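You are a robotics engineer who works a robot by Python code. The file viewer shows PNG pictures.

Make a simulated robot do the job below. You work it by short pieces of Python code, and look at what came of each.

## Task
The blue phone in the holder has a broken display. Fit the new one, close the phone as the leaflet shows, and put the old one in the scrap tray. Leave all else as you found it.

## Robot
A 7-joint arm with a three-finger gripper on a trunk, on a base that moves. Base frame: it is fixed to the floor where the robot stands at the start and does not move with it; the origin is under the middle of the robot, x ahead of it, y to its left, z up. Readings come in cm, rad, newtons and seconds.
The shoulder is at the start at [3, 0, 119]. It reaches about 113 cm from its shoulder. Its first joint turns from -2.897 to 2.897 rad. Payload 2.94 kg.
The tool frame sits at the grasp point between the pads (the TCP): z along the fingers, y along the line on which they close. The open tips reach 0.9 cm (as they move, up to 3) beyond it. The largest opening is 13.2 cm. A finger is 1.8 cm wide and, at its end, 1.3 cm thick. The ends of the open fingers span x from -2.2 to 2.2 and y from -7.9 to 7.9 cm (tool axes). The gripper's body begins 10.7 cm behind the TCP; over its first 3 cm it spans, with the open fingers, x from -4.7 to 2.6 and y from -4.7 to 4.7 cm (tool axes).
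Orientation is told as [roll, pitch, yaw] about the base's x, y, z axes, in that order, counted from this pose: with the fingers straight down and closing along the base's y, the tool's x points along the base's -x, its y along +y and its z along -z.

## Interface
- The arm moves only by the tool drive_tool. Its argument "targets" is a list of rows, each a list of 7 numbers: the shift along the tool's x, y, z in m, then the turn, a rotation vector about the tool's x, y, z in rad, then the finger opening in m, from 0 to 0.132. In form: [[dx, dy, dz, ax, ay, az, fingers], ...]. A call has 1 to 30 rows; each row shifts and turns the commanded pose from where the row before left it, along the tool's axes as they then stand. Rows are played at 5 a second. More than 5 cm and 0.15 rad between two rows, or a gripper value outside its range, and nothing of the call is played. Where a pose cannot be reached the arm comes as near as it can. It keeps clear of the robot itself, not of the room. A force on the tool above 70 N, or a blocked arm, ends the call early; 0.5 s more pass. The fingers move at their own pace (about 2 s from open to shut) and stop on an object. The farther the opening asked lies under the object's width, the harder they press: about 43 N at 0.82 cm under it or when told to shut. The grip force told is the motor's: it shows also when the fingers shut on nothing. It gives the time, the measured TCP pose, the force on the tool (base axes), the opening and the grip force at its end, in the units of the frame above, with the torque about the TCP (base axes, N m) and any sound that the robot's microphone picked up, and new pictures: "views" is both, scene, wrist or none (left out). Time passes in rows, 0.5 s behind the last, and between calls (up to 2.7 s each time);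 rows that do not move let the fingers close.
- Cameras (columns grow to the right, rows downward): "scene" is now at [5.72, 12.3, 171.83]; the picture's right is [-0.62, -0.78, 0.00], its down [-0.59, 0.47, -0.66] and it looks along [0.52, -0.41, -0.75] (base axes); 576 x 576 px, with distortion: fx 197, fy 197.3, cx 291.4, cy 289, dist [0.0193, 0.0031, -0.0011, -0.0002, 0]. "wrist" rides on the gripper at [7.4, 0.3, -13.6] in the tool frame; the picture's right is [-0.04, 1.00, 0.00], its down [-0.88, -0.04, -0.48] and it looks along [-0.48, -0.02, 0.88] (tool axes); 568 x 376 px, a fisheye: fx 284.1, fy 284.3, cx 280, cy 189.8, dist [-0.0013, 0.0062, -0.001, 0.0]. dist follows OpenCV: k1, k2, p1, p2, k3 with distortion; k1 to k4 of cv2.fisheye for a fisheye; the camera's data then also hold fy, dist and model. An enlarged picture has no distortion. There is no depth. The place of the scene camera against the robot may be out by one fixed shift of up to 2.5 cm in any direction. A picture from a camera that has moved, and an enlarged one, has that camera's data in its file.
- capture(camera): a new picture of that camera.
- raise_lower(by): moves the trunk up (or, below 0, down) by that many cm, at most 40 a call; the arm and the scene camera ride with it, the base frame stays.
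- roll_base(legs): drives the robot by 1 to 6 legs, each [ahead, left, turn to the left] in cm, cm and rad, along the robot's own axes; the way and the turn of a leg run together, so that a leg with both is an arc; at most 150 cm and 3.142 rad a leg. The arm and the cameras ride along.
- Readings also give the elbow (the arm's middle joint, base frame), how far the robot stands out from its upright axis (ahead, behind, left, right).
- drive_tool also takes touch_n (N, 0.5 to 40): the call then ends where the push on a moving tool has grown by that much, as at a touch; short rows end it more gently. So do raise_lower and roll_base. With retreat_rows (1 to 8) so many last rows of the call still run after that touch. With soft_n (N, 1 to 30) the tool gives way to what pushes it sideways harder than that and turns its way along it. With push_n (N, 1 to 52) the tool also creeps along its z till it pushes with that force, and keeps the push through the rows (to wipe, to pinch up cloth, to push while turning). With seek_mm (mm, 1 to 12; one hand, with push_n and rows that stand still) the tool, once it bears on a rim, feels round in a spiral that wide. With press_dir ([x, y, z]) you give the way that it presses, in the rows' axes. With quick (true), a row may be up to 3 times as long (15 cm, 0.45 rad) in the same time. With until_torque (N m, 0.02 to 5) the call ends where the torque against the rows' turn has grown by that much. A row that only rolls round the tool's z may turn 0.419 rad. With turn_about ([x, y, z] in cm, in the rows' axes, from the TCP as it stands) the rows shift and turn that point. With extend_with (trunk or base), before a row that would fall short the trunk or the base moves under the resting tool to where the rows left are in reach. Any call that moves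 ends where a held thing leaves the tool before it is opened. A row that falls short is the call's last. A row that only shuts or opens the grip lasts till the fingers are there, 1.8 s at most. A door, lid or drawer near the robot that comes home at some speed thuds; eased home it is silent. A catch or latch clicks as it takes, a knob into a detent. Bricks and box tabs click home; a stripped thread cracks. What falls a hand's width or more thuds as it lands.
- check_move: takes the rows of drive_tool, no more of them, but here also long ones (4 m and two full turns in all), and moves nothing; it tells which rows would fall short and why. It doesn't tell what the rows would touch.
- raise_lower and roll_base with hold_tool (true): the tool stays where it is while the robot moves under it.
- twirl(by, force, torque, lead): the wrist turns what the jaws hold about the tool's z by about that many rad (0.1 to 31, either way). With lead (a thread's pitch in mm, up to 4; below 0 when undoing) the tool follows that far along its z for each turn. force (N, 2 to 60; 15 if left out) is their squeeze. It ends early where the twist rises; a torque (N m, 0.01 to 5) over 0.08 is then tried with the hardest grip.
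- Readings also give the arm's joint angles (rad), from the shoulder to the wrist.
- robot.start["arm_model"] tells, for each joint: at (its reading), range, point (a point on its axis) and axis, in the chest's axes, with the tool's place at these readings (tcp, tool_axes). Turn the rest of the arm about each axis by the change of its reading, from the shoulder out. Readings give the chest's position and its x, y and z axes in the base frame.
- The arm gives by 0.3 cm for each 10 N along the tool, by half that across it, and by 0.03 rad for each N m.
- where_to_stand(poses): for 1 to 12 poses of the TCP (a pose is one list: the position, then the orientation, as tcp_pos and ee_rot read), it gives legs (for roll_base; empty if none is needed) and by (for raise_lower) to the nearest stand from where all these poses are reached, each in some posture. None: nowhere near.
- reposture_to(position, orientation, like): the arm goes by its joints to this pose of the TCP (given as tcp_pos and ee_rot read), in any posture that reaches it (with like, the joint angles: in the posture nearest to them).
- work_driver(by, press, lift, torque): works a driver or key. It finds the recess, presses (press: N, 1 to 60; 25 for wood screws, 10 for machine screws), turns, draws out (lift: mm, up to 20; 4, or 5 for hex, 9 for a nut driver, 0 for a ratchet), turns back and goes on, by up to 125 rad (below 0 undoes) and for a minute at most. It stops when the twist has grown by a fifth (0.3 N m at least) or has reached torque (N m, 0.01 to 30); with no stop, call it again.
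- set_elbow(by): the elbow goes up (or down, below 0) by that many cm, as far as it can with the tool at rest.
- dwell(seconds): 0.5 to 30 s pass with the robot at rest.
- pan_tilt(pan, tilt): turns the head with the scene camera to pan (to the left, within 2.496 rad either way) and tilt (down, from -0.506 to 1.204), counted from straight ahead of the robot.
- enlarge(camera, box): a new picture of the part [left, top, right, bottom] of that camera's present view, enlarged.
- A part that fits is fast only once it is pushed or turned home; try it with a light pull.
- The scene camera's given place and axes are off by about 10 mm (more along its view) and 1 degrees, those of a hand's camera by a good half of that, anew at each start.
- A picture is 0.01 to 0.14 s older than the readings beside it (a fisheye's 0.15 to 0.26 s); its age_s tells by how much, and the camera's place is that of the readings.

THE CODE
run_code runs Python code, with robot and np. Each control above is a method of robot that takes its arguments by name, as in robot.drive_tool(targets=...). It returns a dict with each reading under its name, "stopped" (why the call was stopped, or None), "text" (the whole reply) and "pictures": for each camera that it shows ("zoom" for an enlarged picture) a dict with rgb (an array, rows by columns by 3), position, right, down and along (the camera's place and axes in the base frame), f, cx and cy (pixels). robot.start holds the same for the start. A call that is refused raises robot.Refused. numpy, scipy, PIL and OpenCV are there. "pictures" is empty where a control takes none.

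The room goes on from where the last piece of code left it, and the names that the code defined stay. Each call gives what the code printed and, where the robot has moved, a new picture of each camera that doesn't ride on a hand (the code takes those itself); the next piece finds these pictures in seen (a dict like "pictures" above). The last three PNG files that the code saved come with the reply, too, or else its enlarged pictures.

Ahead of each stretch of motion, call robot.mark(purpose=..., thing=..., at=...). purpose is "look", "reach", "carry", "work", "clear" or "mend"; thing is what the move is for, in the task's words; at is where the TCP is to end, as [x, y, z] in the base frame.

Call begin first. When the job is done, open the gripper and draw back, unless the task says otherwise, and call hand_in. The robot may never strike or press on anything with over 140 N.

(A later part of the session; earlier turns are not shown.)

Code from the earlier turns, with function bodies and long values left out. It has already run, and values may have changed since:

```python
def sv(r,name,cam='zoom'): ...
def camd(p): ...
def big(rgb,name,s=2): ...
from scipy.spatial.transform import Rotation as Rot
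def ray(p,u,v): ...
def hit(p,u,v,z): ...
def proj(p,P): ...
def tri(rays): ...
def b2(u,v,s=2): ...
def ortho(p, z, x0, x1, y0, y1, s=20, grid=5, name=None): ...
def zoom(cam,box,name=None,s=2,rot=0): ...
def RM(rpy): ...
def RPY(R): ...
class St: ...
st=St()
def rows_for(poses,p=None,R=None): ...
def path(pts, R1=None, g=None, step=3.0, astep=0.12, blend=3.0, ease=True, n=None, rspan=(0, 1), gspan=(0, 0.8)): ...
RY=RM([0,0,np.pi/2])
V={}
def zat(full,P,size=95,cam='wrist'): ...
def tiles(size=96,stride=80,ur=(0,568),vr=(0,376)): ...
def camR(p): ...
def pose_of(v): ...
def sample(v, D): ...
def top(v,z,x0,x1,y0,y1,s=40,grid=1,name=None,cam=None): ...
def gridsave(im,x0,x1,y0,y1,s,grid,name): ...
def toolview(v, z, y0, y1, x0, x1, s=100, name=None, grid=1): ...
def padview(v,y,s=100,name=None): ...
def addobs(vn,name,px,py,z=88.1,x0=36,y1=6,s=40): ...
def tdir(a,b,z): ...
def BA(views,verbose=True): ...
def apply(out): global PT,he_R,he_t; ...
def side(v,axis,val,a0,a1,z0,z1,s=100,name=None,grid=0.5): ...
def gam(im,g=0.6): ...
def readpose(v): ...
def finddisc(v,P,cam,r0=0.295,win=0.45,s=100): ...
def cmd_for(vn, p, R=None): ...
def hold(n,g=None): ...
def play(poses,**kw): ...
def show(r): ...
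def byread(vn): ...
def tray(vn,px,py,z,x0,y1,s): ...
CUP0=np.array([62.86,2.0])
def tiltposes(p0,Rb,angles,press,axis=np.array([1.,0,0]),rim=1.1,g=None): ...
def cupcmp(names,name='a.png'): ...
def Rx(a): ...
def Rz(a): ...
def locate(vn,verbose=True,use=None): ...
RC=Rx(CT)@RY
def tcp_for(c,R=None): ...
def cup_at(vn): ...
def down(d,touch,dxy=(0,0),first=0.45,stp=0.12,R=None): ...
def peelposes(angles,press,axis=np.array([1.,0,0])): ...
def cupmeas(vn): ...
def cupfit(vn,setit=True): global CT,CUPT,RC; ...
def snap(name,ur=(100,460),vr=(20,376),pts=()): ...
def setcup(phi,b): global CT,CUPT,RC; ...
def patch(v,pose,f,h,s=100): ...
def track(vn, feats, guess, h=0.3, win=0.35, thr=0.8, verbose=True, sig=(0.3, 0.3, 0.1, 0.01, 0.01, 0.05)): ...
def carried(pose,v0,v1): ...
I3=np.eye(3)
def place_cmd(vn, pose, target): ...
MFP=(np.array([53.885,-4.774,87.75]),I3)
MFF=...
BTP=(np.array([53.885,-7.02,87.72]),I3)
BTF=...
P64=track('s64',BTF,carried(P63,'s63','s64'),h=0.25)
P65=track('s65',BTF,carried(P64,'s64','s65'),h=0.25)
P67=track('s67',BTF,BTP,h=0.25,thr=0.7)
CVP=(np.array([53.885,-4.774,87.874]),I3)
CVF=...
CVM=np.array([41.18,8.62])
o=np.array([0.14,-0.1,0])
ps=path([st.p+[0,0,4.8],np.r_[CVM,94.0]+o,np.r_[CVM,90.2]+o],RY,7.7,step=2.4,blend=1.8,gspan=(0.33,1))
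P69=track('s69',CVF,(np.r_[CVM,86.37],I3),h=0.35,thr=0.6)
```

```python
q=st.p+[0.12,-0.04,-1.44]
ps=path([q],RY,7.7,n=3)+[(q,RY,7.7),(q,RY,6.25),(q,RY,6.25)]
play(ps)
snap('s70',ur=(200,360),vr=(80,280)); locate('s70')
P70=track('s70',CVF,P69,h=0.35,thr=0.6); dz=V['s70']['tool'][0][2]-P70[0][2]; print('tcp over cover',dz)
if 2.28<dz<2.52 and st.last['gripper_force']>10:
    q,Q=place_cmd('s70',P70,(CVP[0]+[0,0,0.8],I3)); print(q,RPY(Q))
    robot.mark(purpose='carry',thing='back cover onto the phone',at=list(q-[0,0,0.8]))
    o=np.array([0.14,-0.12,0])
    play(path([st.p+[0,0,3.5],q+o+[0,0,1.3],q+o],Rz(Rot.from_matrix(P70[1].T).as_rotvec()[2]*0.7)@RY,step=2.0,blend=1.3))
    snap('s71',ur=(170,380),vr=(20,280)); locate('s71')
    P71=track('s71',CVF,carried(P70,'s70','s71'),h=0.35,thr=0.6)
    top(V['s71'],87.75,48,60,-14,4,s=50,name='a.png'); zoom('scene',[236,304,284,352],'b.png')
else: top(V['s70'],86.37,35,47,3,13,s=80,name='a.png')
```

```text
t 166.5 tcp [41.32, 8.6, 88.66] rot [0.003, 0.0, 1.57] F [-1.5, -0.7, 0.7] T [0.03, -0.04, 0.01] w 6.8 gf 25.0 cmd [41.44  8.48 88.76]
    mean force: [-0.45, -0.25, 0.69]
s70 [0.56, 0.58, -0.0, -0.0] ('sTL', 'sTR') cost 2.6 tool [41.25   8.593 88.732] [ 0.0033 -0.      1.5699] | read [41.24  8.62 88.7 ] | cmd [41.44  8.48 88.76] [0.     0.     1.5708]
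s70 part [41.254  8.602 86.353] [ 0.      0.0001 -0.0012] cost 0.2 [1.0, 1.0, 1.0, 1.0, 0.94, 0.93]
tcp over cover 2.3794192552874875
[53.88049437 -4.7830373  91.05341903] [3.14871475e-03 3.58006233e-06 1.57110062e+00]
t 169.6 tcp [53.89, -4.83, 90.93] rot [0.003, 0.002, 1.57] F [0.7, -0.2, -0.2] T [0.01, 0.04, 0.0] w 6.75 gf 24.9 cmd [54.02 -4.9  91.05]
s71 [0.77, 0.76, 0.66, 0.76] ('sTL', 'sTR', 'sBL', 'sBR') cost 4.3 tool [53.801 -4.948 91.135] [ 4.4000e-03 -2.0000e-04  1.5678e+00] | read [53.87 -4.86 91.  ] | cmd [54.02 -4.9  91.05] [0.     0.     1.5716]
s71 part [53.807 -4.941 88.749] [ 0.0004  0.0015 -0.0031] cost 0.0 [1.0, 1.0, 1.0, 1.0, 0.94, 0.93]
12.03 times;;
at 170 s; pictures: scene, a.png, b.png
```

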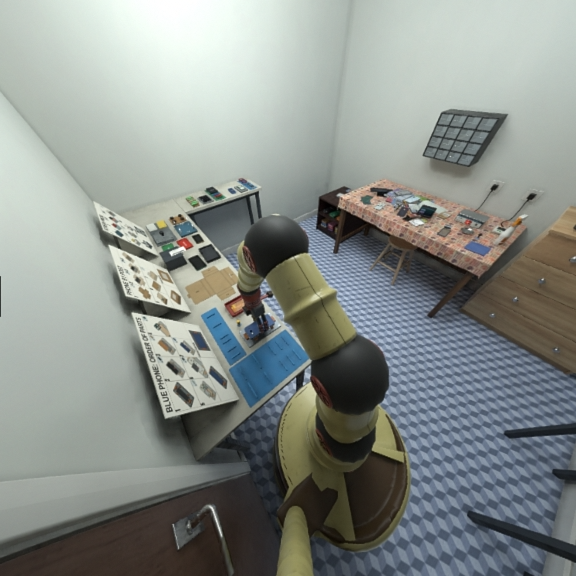

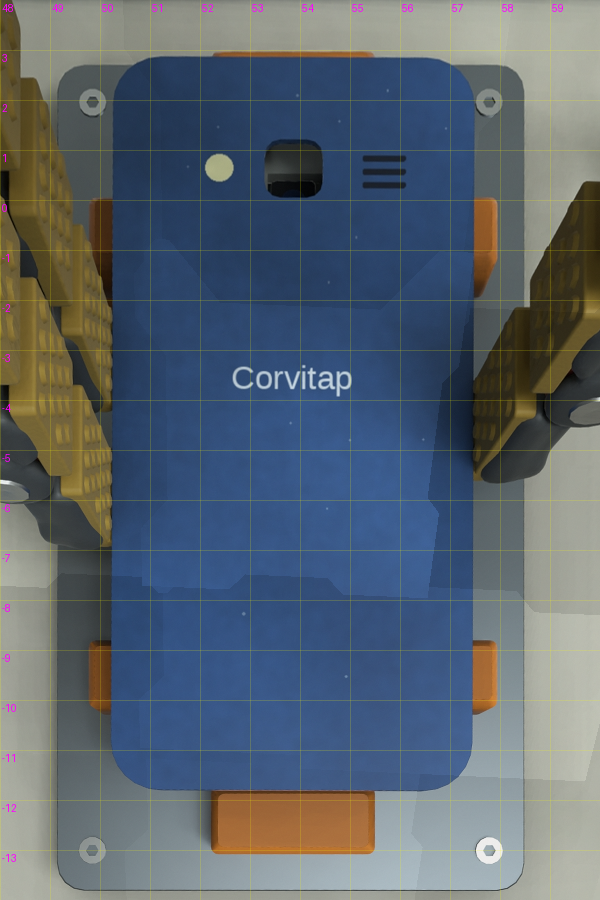

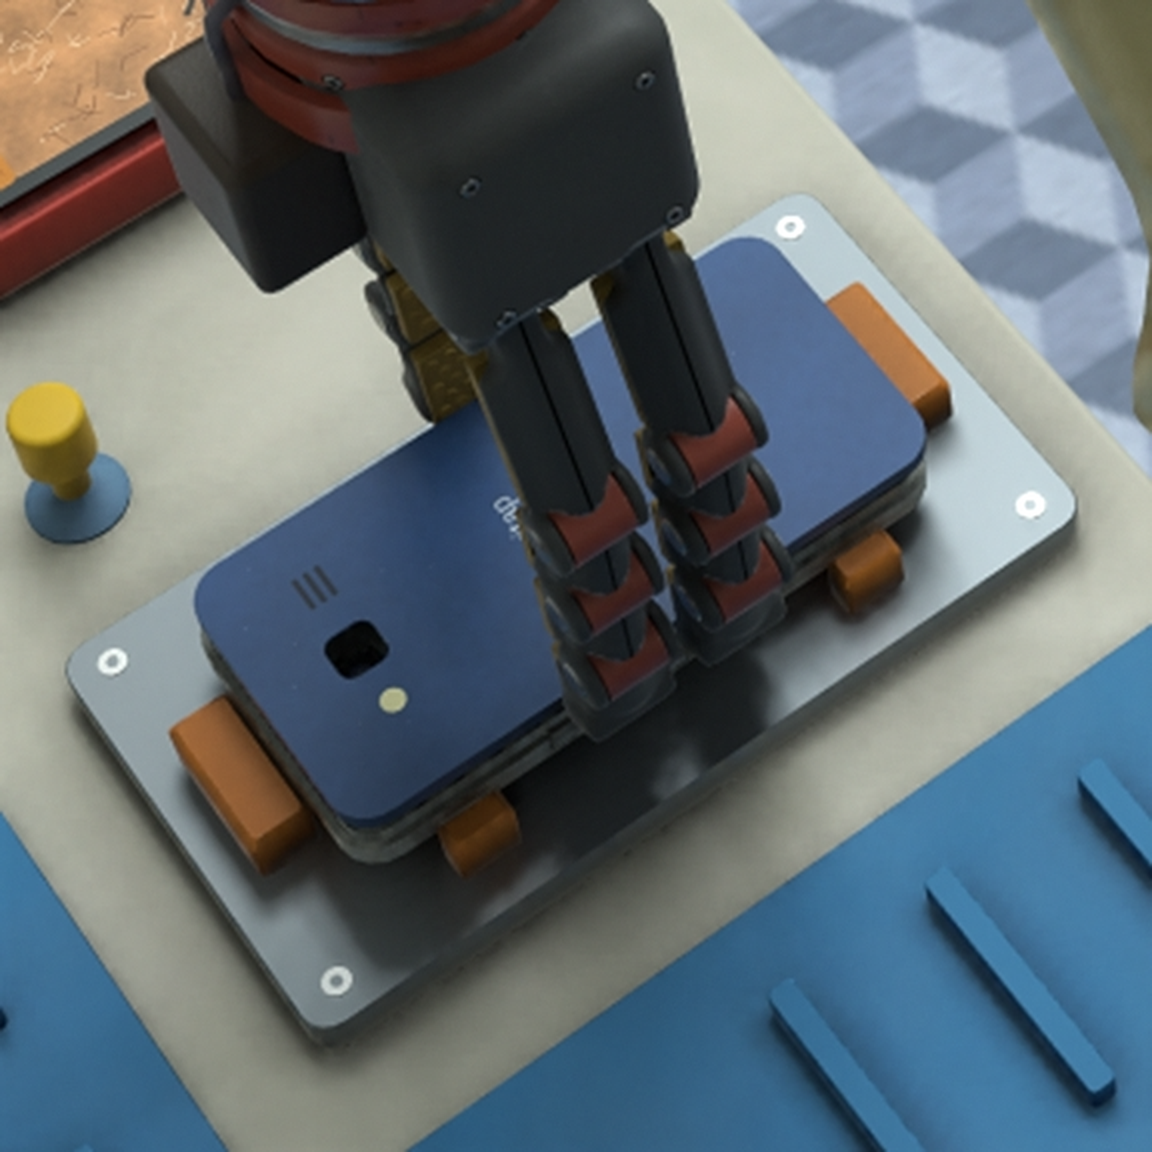

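```python
q=st.p+[0.03,0.11,-0.2]; Q=Rz(0.0015)@st.R
r=play([(q,Q,6.25),(q+[0,0,-0.22],Q,6.25)],touch_n=2.5)
snap('s72',ur=(200,360),vr=(80,280)); locate('s72')
P72=track('s72',CVF,carried(P71,'s71','s72'),h=0.35,thr=0.6)
e=CVP[0][:2]-P72[0][:2]; print(e); vn='s72'
if np.abs(e).max()<0.06:
    r=down(0.95,4,dxy=e*0.5,first=0.12,stp=0.12)
    snap('s73',ur=(170,380),vr=(20,280)); locate('s73'); vn='s73'
    P73=track('s73',CVF,carried(P71,'s71','s73'),h=0.35,thr=0.6)
top(V[vn],87.87,48,60,-14,4,s=45,name='a.png');
```

```text
t 170.4 tcp [54.02, -4.64, 90.52] rot [0.003, 0.002, 1.57] F [0.7, -2.0, 0.8] T [0.0, 0.01, -0.02] w 6.75 gf 24.7 cmd [54.05 -4.79 90.63]
s72 [0.78, 0.73, 0.62, 0.74] ('sTL', 'sTR', 'sBL', 'sBR') cost 2.4 tool [53.869 -4.735 90.675] [3.9000e-03 1.3000e-03 1.5676e+00] | read [53.96 -4.73 90.51] | cmd [54.05 -4.79 90.63] [0.     0.     1.5731]
s72 part [53.873 -4.729 88.294] [-0.0012  0.001  -0.0035] cost 0.1 [1.0, 1.0, 1.0, 1.0, 0.94, 0.93]
[ 0.01211557 -0.04497065]
t 171.8 tcp [53.97, -4.74, 90.27] rot [0.003, 0.002, 1.572] F [2.8, -1.0, -3.9] T [0.11, 0.0, -0.01] w 6.81 gf 24.6 cmd [54.06 -4.82 90.27]
    heard: snap / stopped in row 5: the force on the tool changed by as much as was asked; the commanded pose now lies on the row's line, as far along as the tool got
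s73 [0.8, 0.77, 0.67, 0.78] ('sTL', 'sTR', 'sBL', 'sBR') cost 1.0 tool [53.871 -4.773 90.248] [1.8000e-03 1.5000e-03 1.5689e+00] | read [53.9  -4.8  90.25] | cmd [54.06 -4.82 90.27] [0.     0.     1.5731]
s73 part [53.884 -4.77  87.861] [-0.0007 -0.001  -0.0021] cost 0.0 [1.0, 1.0, 1.0, 1.0, 0.94, 0.93]
at 172 s; pictures: scene, a.png
```

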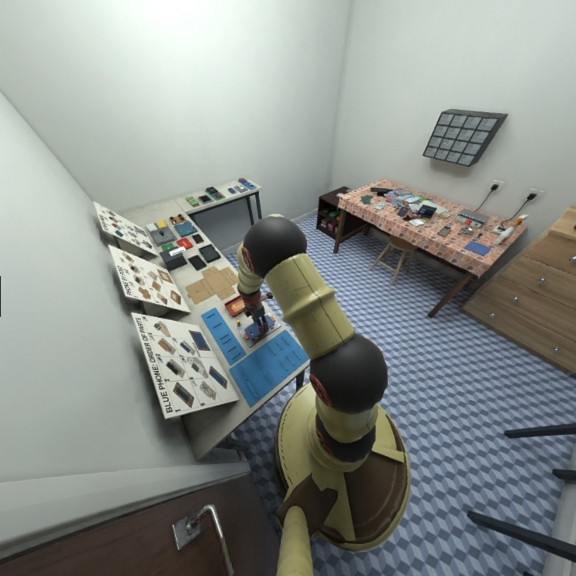

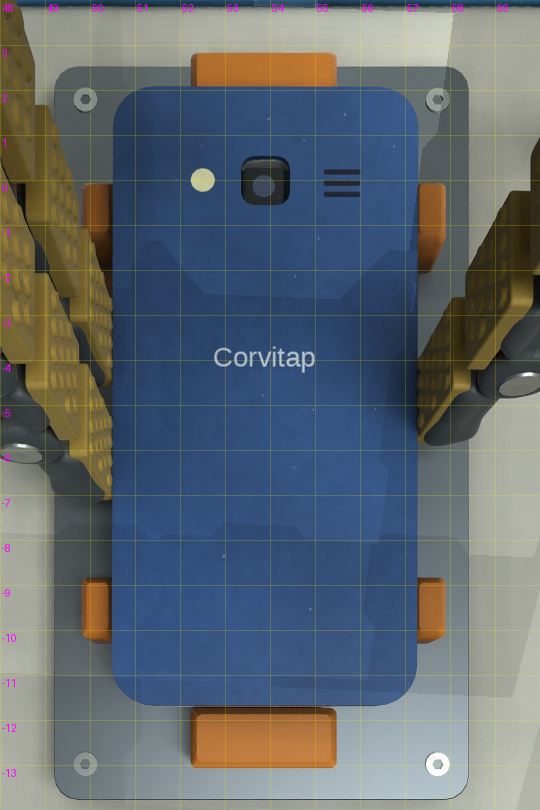

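```python
r=robot.dwell(seconds=1.0); show(r)
```

```text
t 172.8 tcp [53.97, -4.74, 90.27] rot [0.001, 0.002, 1.572] F [2.5, -0.3, -3.9] T [0.02, -0.01, -0.03] w 6.81 gf 25.1 cmd [54.06 -4.82 90.27]
    mean force: [2.25, -0.96, -4.02]
at 173 s; pictures: scene
```

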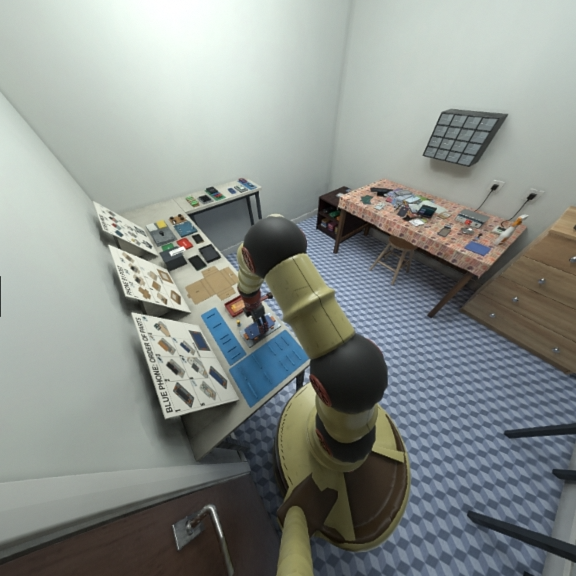

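```python
robot.mark(purpose='clear',thing='closed blue phone',at=[53,-13,105])
play(hold(1,8.0))
play(path([st.p+[0,0,6],[53,-13,105]],RY,13.2,step=2.6,gspan=(0.35,1)))
snap('s74',ur=(80,460),vr=(100,320)); locate('s74')
track('s74',CVF,CVP,h=0.35,thr=0.6)
top(V['s74'],86.2,26,82,-17,18,s=22,grid=0,name='a.png'); zoom('scene',[236,306,282,352],'b.png'); zoom('scene',[195,285,320,410],'c.png',s=1.6);
```

```text
t 174.7 tcp [53.95, -4.73, 90.25] rot [0.003, 0.002, 1.572] F [-0.7, 0.3, -0.8] T [-0.02, 0.01, -0.05] w 8.04 gf 0.0 cmd [54.06 -4.82 90.27]
    mean force: [0.37, -0.55, -0.62]
t 177.0 tcp [52.87, -12.78, 105.14] rot [-0.001, -0.001, 1.572] F [-0.1, -0.1, 0.4] T [-0.01, 0.02, 0.0] w 13.2 gf 0.0 cmd [ 53. -13. 105.]
s74 [0.78, 0.78, 0.53, 0.67] ('sTL', 'sTR', 'sBL', 'sBR') cost 0.9 tool [ 52.786 -12.836 105.168] [-3.0000e-04 -2.4000e-03  1.5722e+00] | read [ 52.82 -12.87 105.16] | cmd [ 53. -13. 105.] [0.     0.     1.5708]
s74 part [53.885 -4.768 87.881] [-0.0016 -0.0002 -0.0022] cost 0.1 [0.99, 0.98, 0.98, 0.98, 0.91, 0.9]
12.56 times;; 4.63 times; ;
at 177 s; pictures: scene, a.png, b.png, c.png
```

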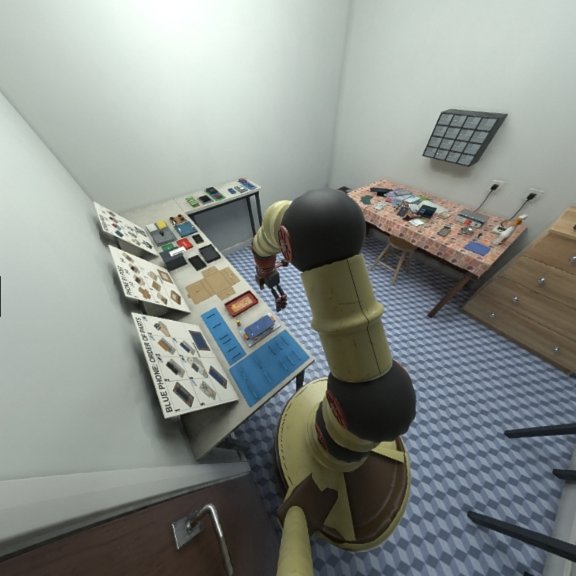

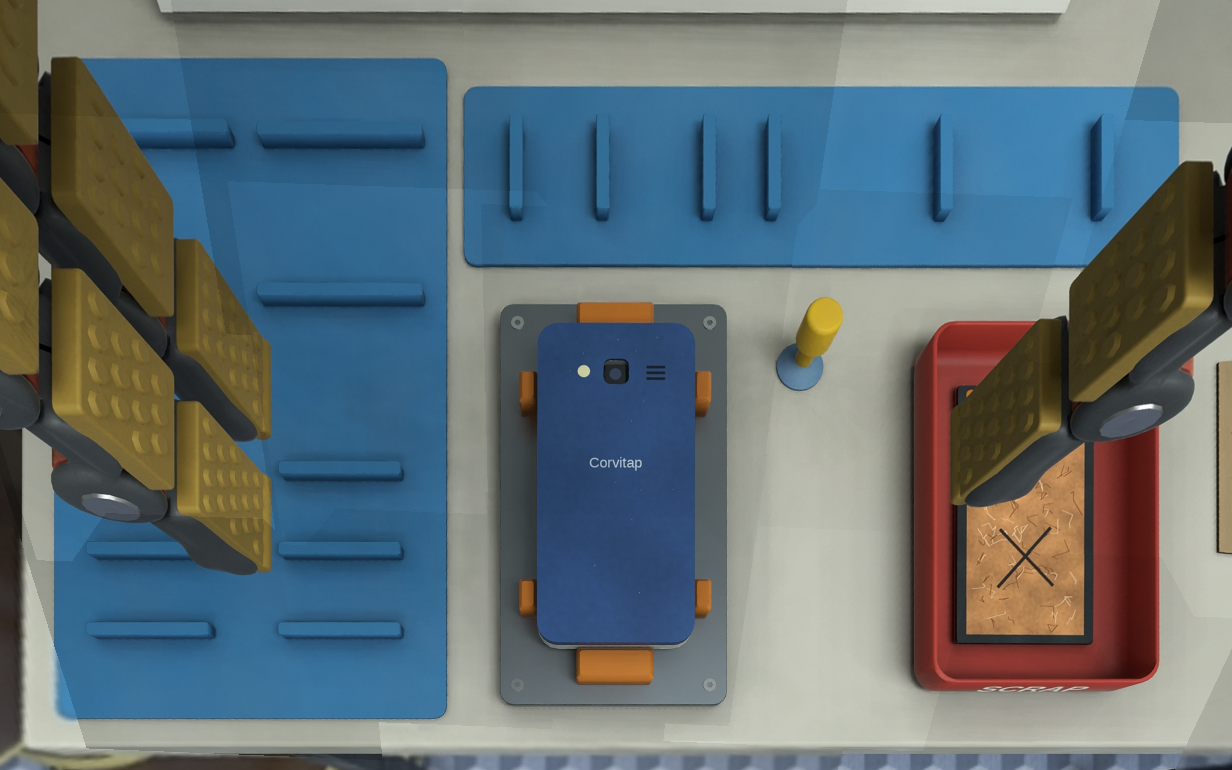

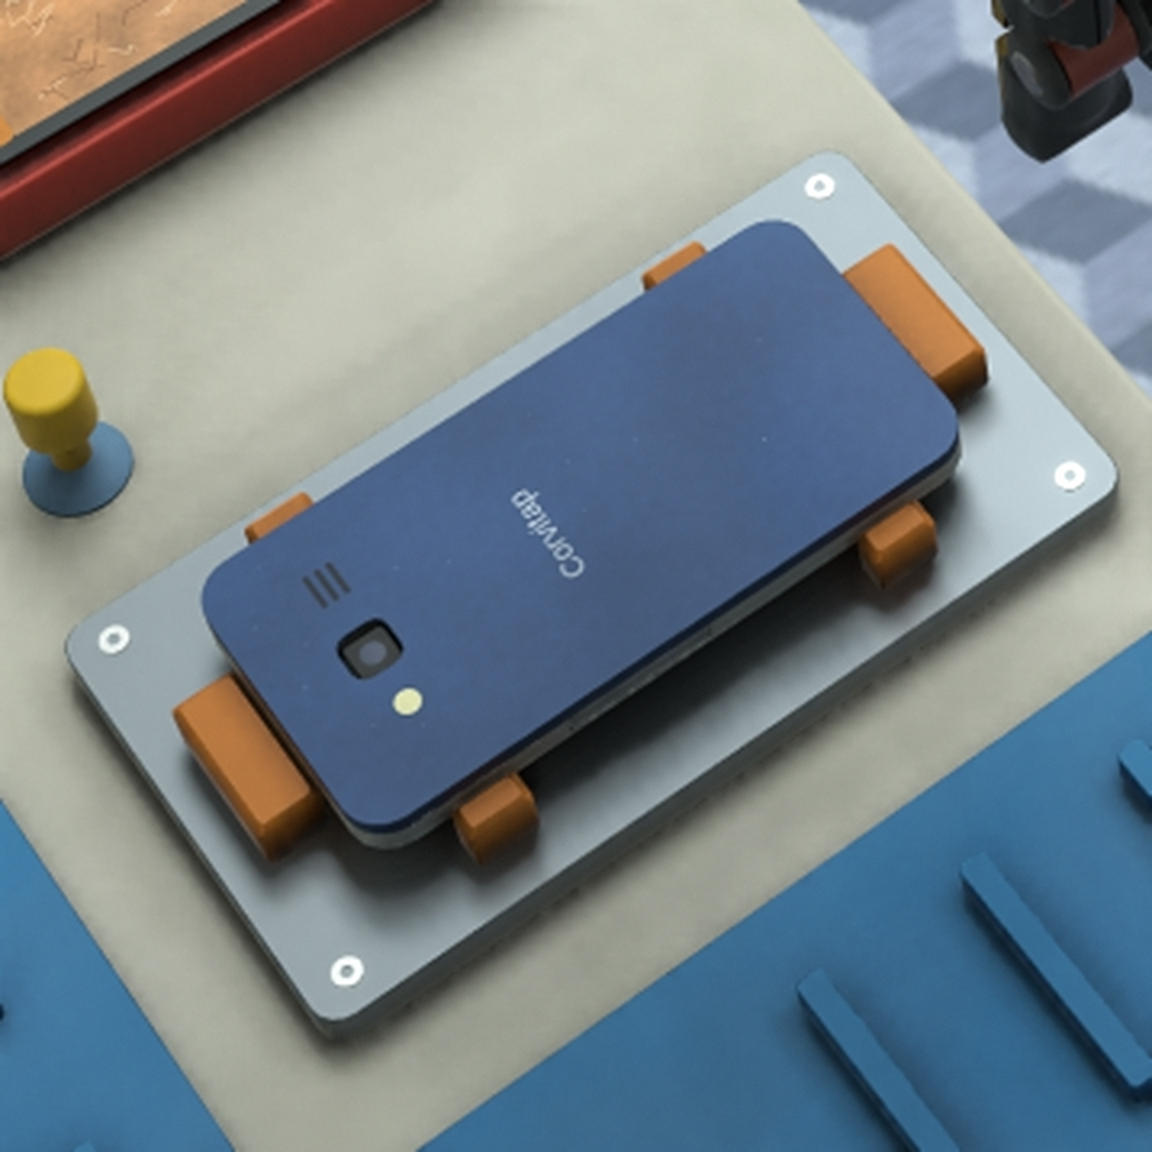

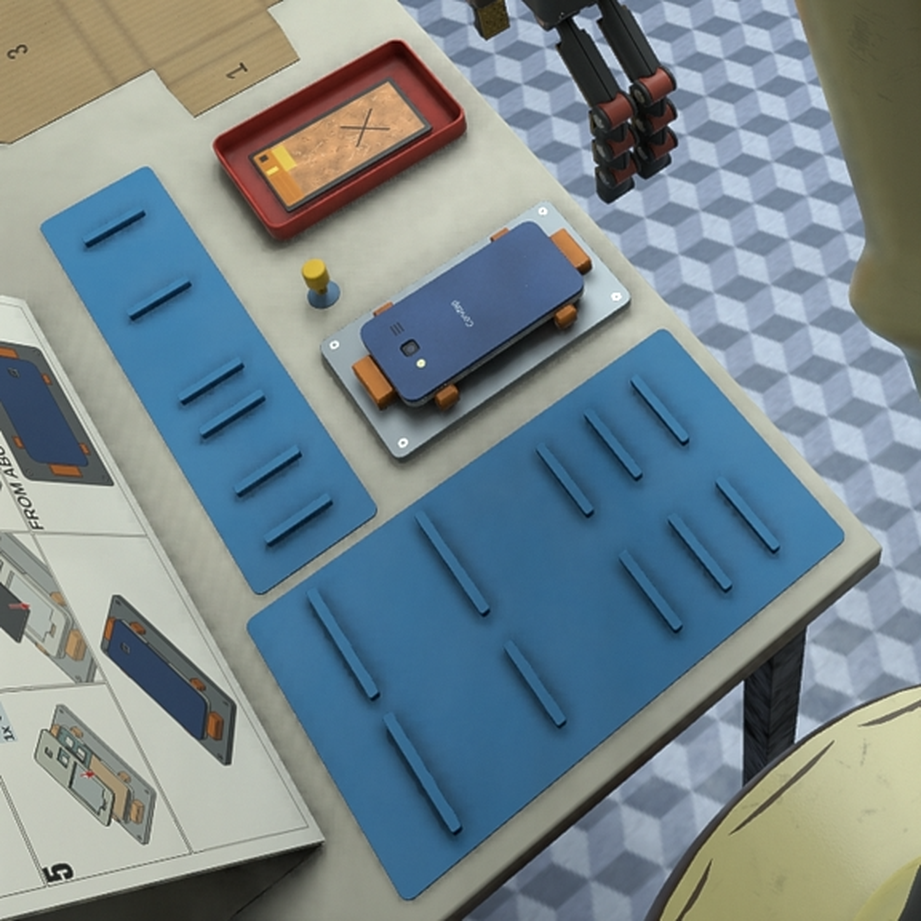

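Request:
hand_in()

```text
Handed in.
```

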